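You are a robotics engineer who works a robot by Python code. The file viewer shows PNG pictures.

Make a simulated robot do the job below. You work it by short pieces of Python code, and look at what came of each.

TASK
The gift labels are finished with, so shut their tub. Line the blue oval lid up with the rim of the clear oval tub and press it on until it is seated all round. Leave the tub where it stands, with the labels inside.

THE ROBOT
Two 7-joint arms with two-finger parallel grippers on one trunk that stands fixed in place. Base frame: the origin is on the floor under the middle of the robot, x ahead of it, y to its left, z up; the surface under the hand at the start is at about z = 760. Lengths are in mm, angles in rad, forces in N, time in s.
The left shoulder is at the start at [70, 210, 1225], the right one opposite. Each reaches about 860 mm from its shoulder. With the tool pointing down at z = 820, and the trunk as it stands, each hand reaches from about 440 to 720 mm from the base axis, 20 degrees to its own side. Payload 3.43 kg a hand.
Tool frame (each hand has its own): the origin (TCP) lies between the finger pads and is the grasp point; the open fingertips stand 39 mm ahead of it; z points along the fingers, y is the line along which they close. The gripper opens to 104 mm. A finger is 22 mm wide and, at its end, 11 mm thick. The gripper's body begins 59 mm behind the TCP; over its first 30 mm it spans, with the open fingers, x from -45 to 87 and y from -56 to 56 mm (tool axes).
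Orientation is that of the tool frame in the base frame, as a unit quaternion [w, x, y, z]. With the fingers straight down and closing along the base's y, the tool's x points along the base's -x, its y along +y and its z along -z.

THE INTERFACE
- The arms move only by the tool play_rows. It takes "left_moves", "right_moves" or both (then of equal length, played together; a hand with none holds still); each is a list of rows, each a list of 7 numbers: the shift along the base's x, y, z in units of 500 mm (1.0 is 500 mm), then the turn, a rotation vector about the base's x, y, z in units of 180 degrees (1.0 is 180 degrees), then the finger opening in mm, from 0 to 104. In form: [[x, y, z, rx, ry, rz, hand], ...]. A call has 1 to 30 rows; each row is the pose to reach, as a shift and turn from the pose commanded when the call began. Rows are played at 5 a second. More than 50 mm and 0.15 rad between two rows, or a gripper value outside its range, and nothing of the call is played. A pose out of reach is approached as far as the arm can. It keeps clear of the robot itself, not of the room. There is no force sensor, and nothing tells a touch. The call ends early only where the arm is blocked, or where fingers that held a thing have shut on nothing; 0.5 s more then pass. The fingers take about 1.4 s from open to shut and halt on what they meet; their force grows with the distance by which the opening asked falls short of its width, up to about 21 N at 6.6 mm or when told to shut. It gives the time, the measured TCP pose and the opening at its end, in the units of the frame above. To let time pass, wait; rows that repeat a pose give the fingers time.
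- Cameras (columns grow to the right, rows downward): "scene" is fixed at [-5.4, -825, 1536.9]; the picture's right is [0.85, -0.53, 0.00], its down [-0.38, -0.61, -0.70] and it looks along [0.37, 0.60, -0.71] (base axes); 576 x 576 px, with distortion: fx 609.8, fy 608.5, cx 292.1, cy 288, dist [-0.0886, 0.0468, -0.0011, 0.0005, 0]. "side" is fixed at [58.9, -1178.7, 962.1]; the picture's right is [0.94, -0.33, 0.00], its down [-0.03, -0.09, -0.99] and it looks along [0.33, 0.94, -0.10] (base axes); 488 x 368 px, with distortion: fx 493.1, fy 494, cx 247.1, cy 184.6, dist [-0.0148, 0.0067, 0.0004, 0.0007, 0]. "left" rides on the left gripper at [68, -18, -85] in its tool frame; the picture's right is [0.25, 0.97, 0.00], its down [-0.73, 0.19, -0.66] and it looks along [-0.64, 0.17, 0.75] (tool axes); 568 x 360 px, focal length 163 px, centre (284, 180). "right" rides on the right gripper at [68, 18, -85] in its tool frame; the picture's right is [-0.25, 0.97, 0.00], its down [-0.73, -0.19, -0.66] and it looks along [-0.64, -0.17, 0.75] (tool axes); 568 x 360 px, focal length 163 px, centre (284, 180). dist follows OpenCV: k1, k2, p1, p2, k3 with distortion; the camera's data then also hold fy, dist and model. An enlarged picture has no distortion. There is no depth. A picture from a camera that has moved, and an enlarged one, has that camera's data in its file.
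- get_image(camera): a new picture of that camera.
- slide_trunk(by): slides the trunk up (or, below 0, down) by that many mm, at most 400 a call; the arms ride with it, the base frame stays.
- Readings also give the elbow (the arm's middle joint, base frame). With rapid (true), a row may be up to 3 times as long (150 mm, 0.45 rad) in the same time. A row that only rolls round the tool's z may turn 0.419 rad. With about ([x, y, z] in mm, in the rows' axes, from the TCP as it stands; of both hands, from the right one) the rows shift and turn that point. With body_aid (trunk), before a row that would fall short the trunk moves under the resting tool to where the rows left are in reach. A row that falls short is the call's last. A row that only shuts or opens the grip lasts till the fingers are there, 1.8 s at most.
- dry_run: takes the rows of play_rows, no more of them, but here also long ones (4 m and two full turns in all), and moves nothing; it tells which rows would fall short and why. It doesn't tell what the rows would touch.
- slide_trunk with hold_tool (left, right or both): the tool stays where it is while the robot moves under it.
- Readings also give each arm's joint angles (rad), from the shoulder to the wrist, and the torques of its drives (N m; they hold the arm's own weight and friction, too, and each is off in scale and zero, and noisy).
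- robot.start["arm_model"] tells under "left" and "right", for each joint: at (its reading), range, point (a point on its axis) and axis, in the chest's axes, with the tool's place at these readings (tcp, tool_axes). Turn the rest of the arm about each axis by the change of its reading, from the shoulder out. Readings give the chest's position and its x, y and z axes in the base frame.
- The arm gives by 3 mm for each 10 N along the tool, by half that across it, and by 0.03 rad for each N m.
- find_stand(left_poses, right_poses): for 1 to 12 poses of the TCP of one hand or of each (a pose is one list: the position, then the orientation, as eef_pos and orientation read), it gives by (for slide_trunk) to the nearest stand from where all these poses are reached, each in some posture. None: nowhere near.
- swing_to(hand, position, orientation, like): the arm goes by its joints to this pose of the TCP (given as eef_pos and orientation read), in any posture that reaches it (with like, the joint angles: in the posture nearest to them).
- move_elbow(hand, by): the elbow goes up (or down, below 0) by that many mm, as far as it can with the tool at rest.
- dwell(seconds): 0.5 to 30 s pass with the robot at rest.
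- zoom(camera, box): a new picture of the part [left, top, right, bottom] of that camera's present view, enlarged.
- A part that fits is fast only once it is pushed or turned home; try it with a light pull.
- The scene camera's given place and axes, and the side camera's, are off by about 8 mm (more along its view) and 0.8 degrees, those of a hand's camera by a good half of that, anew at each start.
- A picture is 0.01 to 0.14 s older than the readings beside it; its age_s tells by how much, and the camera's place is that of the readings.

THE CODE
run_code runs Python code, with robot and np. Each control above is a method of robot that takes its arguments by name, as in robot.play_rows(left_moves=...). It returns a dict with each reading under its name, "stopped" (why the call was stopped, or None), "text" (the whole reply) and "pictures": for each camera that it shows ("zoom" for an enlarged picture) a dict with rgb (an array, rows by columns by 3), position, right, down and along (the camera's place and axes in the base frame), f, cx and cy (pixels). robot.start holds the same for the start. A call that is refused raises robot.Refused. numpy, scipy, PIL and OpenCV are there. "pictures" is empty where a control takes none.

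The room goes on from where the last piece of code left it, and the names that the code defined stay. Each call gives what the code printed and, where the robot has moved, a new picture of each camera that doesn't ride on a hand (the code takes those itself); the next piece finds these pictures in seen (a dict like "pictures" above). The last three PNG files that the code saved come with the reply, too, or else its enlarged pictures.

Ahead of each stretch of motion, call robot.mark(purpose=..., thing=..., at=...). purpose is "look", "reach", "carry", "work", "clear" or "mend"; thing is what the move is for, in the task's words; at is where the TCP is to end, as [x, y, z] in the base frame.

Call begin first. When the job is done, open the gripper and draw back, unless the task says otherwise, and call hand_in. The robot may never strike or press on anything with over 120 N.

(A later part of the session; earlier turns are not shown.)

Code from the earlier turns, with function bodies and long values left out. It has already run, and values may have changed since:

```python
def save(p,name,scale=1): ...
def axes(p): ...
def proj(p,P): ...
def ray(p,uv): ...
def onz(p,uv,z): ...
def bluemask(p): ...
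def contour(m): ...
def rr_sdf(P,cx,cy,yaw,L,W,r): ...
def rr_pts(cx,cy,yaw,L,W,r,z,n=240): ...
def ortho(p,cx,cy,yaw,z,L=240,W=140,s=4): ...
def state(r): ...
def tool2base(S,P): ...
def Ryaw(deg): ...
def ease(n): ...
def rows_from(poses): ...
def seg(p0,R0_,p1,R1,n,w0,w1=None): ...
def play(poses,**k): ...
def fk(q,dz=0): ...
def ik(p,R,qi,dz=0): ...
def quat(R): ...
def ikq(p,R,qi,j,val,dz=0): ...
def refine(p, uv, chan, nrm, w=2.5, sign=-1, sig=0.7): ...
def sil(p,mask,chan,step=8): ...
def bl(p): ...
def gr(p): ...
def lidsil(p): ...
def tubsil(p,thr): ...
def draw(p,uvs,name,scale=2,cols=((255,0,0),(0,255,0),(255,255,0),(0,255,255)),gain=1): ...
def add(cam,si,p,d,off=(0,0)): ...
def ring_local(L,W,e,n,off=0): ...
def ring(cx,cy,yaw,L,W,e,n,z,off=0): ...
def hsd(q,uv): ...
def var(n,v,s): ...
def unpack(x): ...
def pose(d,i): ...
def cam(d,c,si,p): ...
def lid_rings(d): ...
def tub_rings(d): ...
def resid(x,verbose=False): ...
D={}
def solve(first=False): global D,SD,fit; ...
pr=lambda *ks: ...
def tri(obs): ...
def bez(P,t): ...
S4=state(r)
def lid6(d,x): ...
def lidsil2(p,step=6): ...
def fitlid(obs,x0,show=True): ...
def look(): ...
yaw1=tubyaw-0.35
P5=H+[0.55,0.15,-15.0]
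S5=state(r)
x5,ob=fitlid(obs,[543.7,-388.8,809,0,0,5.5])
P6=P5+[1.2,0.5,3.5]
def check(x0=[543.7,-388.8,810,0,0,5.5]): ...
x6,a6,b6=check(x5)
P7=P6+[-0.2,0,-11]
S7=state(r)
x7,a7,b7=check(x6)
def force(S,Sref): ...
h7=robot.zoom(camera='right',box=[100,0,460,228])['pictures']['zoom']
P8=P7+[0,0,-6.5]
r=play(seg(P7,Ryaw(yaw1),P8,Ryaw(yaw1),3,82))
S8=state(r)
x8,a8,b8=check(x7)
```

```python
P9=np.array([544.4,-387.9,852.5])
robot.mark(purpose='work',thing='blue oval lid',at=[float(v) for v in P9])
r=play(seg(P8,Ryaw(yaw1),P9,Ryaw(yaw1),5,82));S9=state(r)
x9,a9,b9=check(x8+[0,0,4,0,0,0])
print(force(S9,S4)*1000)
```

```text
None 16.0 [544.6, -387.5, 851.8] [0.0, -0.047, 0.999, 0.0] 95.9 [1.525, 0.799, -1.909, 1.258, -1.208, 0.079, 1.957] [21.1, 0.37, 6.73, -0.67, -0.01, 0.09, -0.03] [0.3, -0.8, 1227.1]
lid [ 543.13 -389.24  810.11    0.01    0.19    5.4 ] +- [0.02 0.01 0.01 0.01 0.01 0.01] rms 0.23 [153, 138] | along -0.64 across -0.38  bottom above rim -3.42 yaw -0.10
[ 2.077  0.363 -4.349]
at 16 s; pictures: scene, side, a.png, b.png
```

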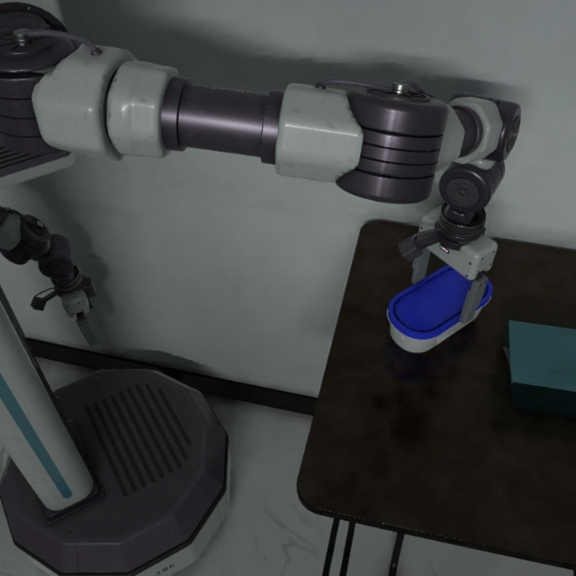

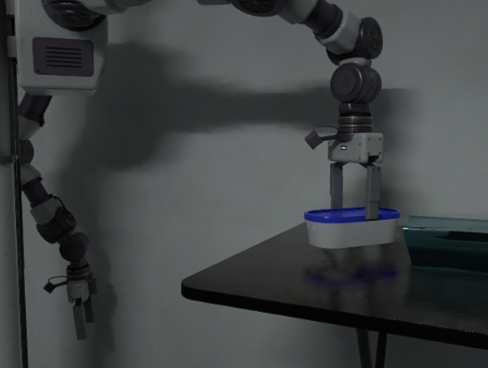

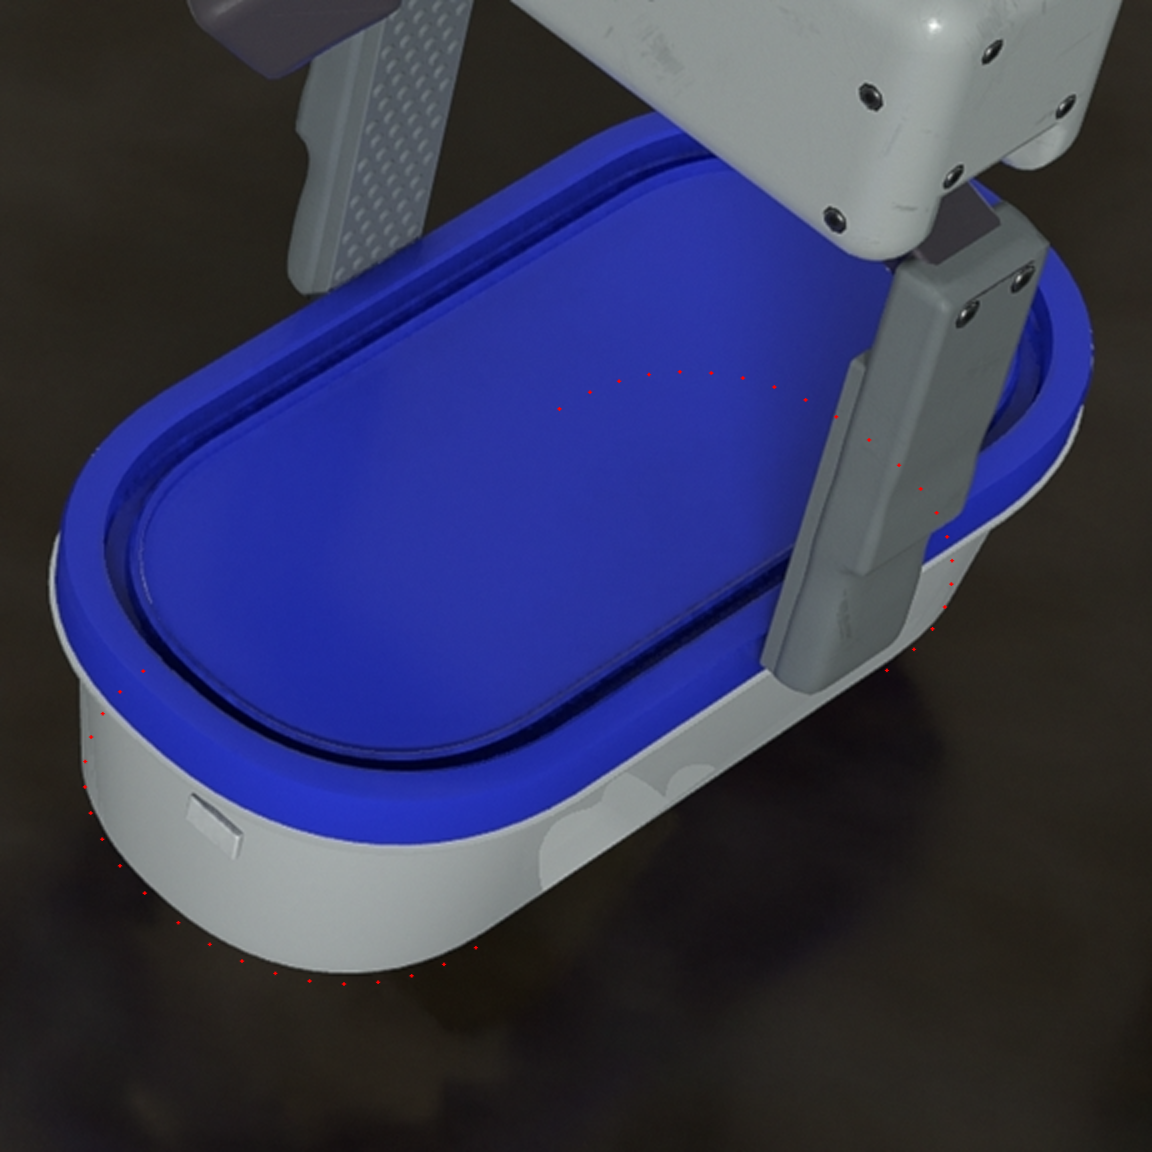

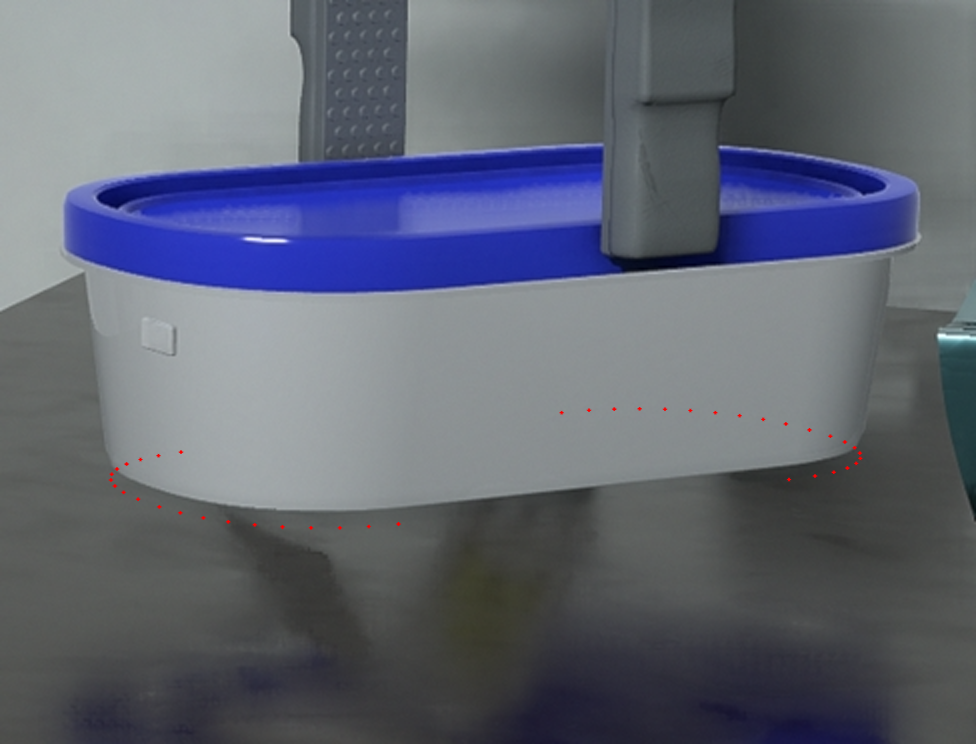

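```python
P10=np.array([544.7,-387.8,847.6])
robot.mark(purpose='carry',thing='clear oval tub with its blue lid',at=[float(v) for v in P10])
r=play(seg(P9,Ryaw(yaw1),P10,Ryaw(yaw1),2,82))
E=P10+[-45,-10,115]
robot.mark(purpose='clear',thing='blue oval lid',at=[float(v) for v in E])
r=play([(P10,Ryaw(yaw1),104)])
assert r['right_width']>102
r=play([(bez([P10,P10+[0,0,70],E],s),Ryaw(yaw1),104) for s in ease(7)])
x10,a10,b10=check(x8)
hF=robot.zoom(camera='right',box=[170,60,440,240])['pictures']['zoom'];save(hF,'c.png',2)
```

```text
None 16.7 [545.0, -388.7, 847.5] [0.001, -0.047, 0.999, -0.001] 95.9 [1.517, 0.796, -1.908, 1.251, -1.199, 0.073, 1.955] [19.09, -0.5, 5.82, -0.84, 0.19, 0.37, -0.07] [-0.0, -0.8, 1227.2]
None 17.2 [544.5, -387.5, 846.5] [0.001, -0.047, 0.999, 0.0] 103.9 [1.515, 0.798, -1.908, 1.253, -1.199, 0.073, 1.957] [19.85, 0.3, 5.96, -1.07, 0.05, 0.25, -0.04] [0.2, -0.9, 1227.1]
None 19.1 [501.9, -398.4, 962.3] [0.002, -0.047, 0.999, -0.002] 103.9 [1.918, 0.939, -2.11, 1.609, -1.307, 0.188, 2.119] [17.3, -4.74, 6.69, -1.62, 0.06, 0.27, -0.08] [2.0, -2.6, 1224.6]
lid [ 543.73 -388.97  806.73   -0.06    0.01    5.4 ] +- [0.01 0.01 0.01 0.01 0.01 0.01] rms 0.19 [186, 151] | along -0.02 across -0.18  bottom above rim -6.80 yaw -0.11
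at 19 s; pictures: scene, side, a.png, b.png, c.png
```

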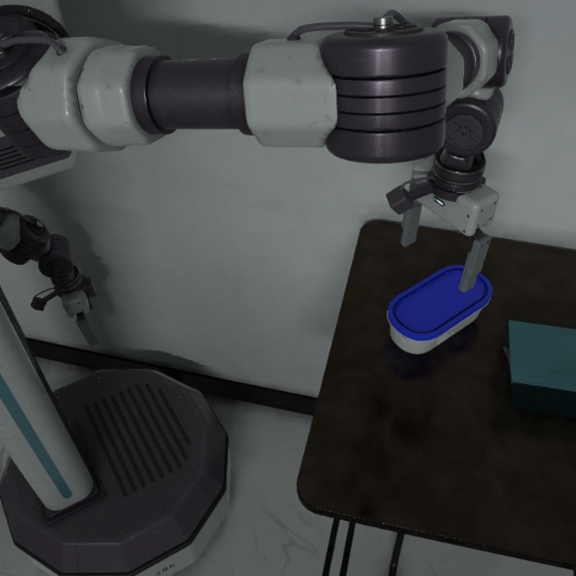

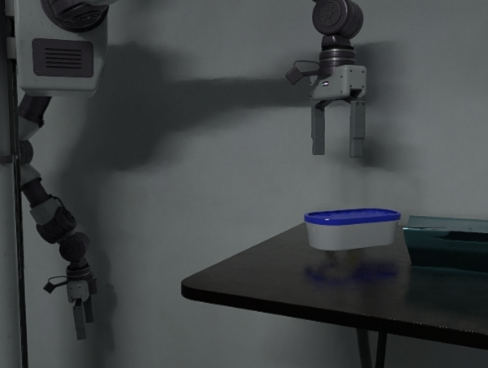

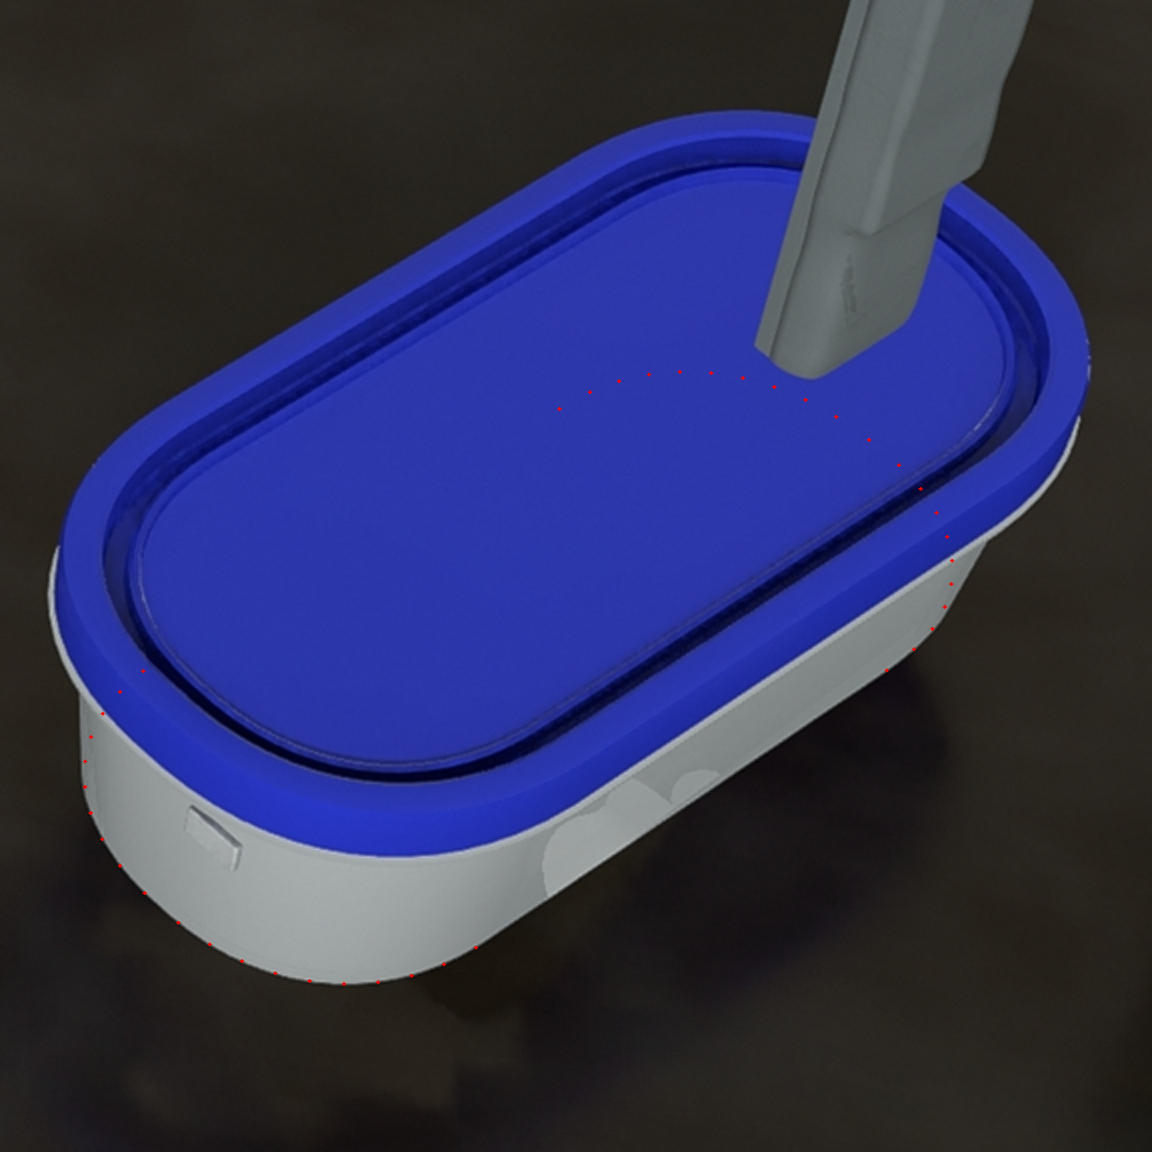

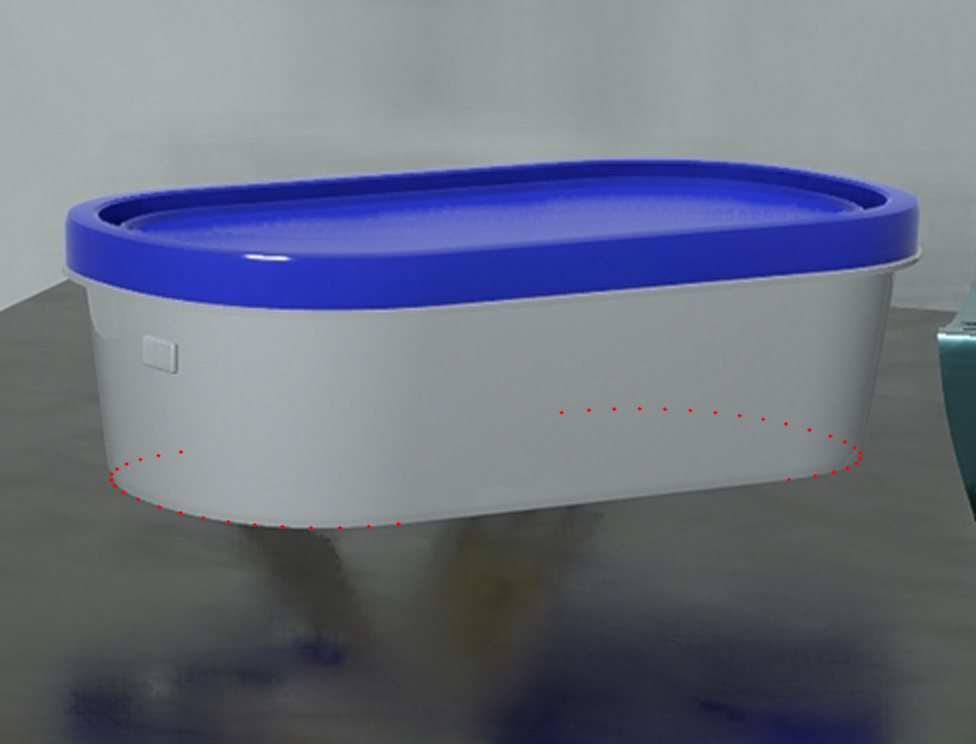

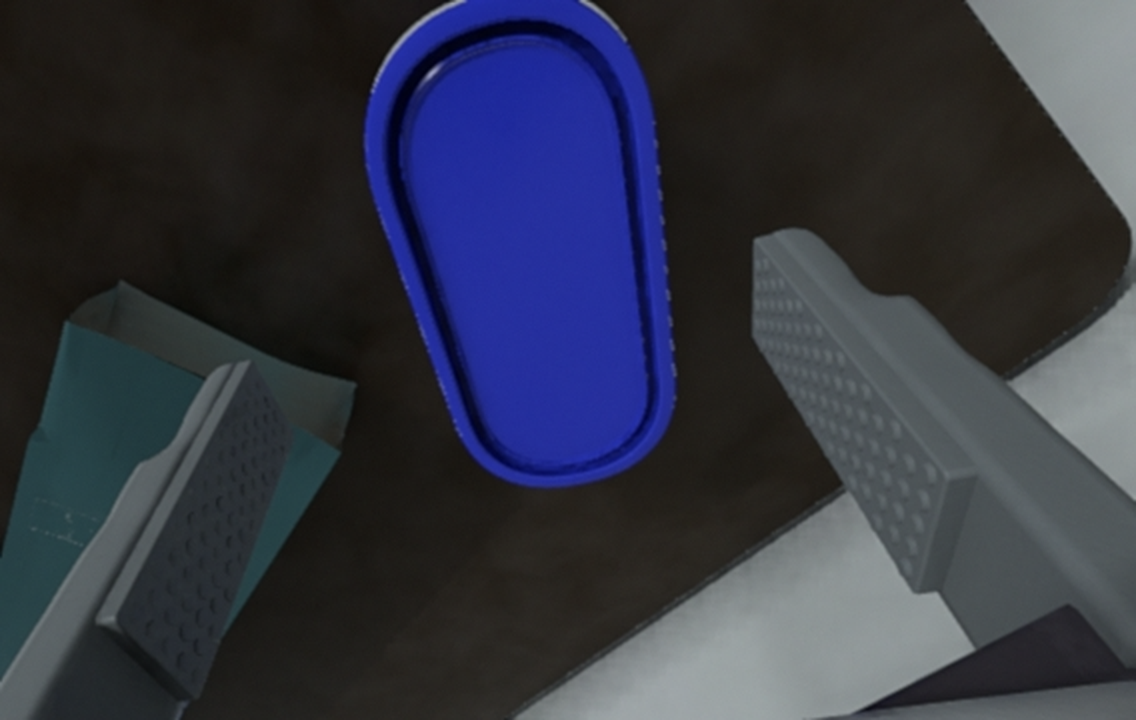

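Request:
hand_in()

```text
Handed in.
```

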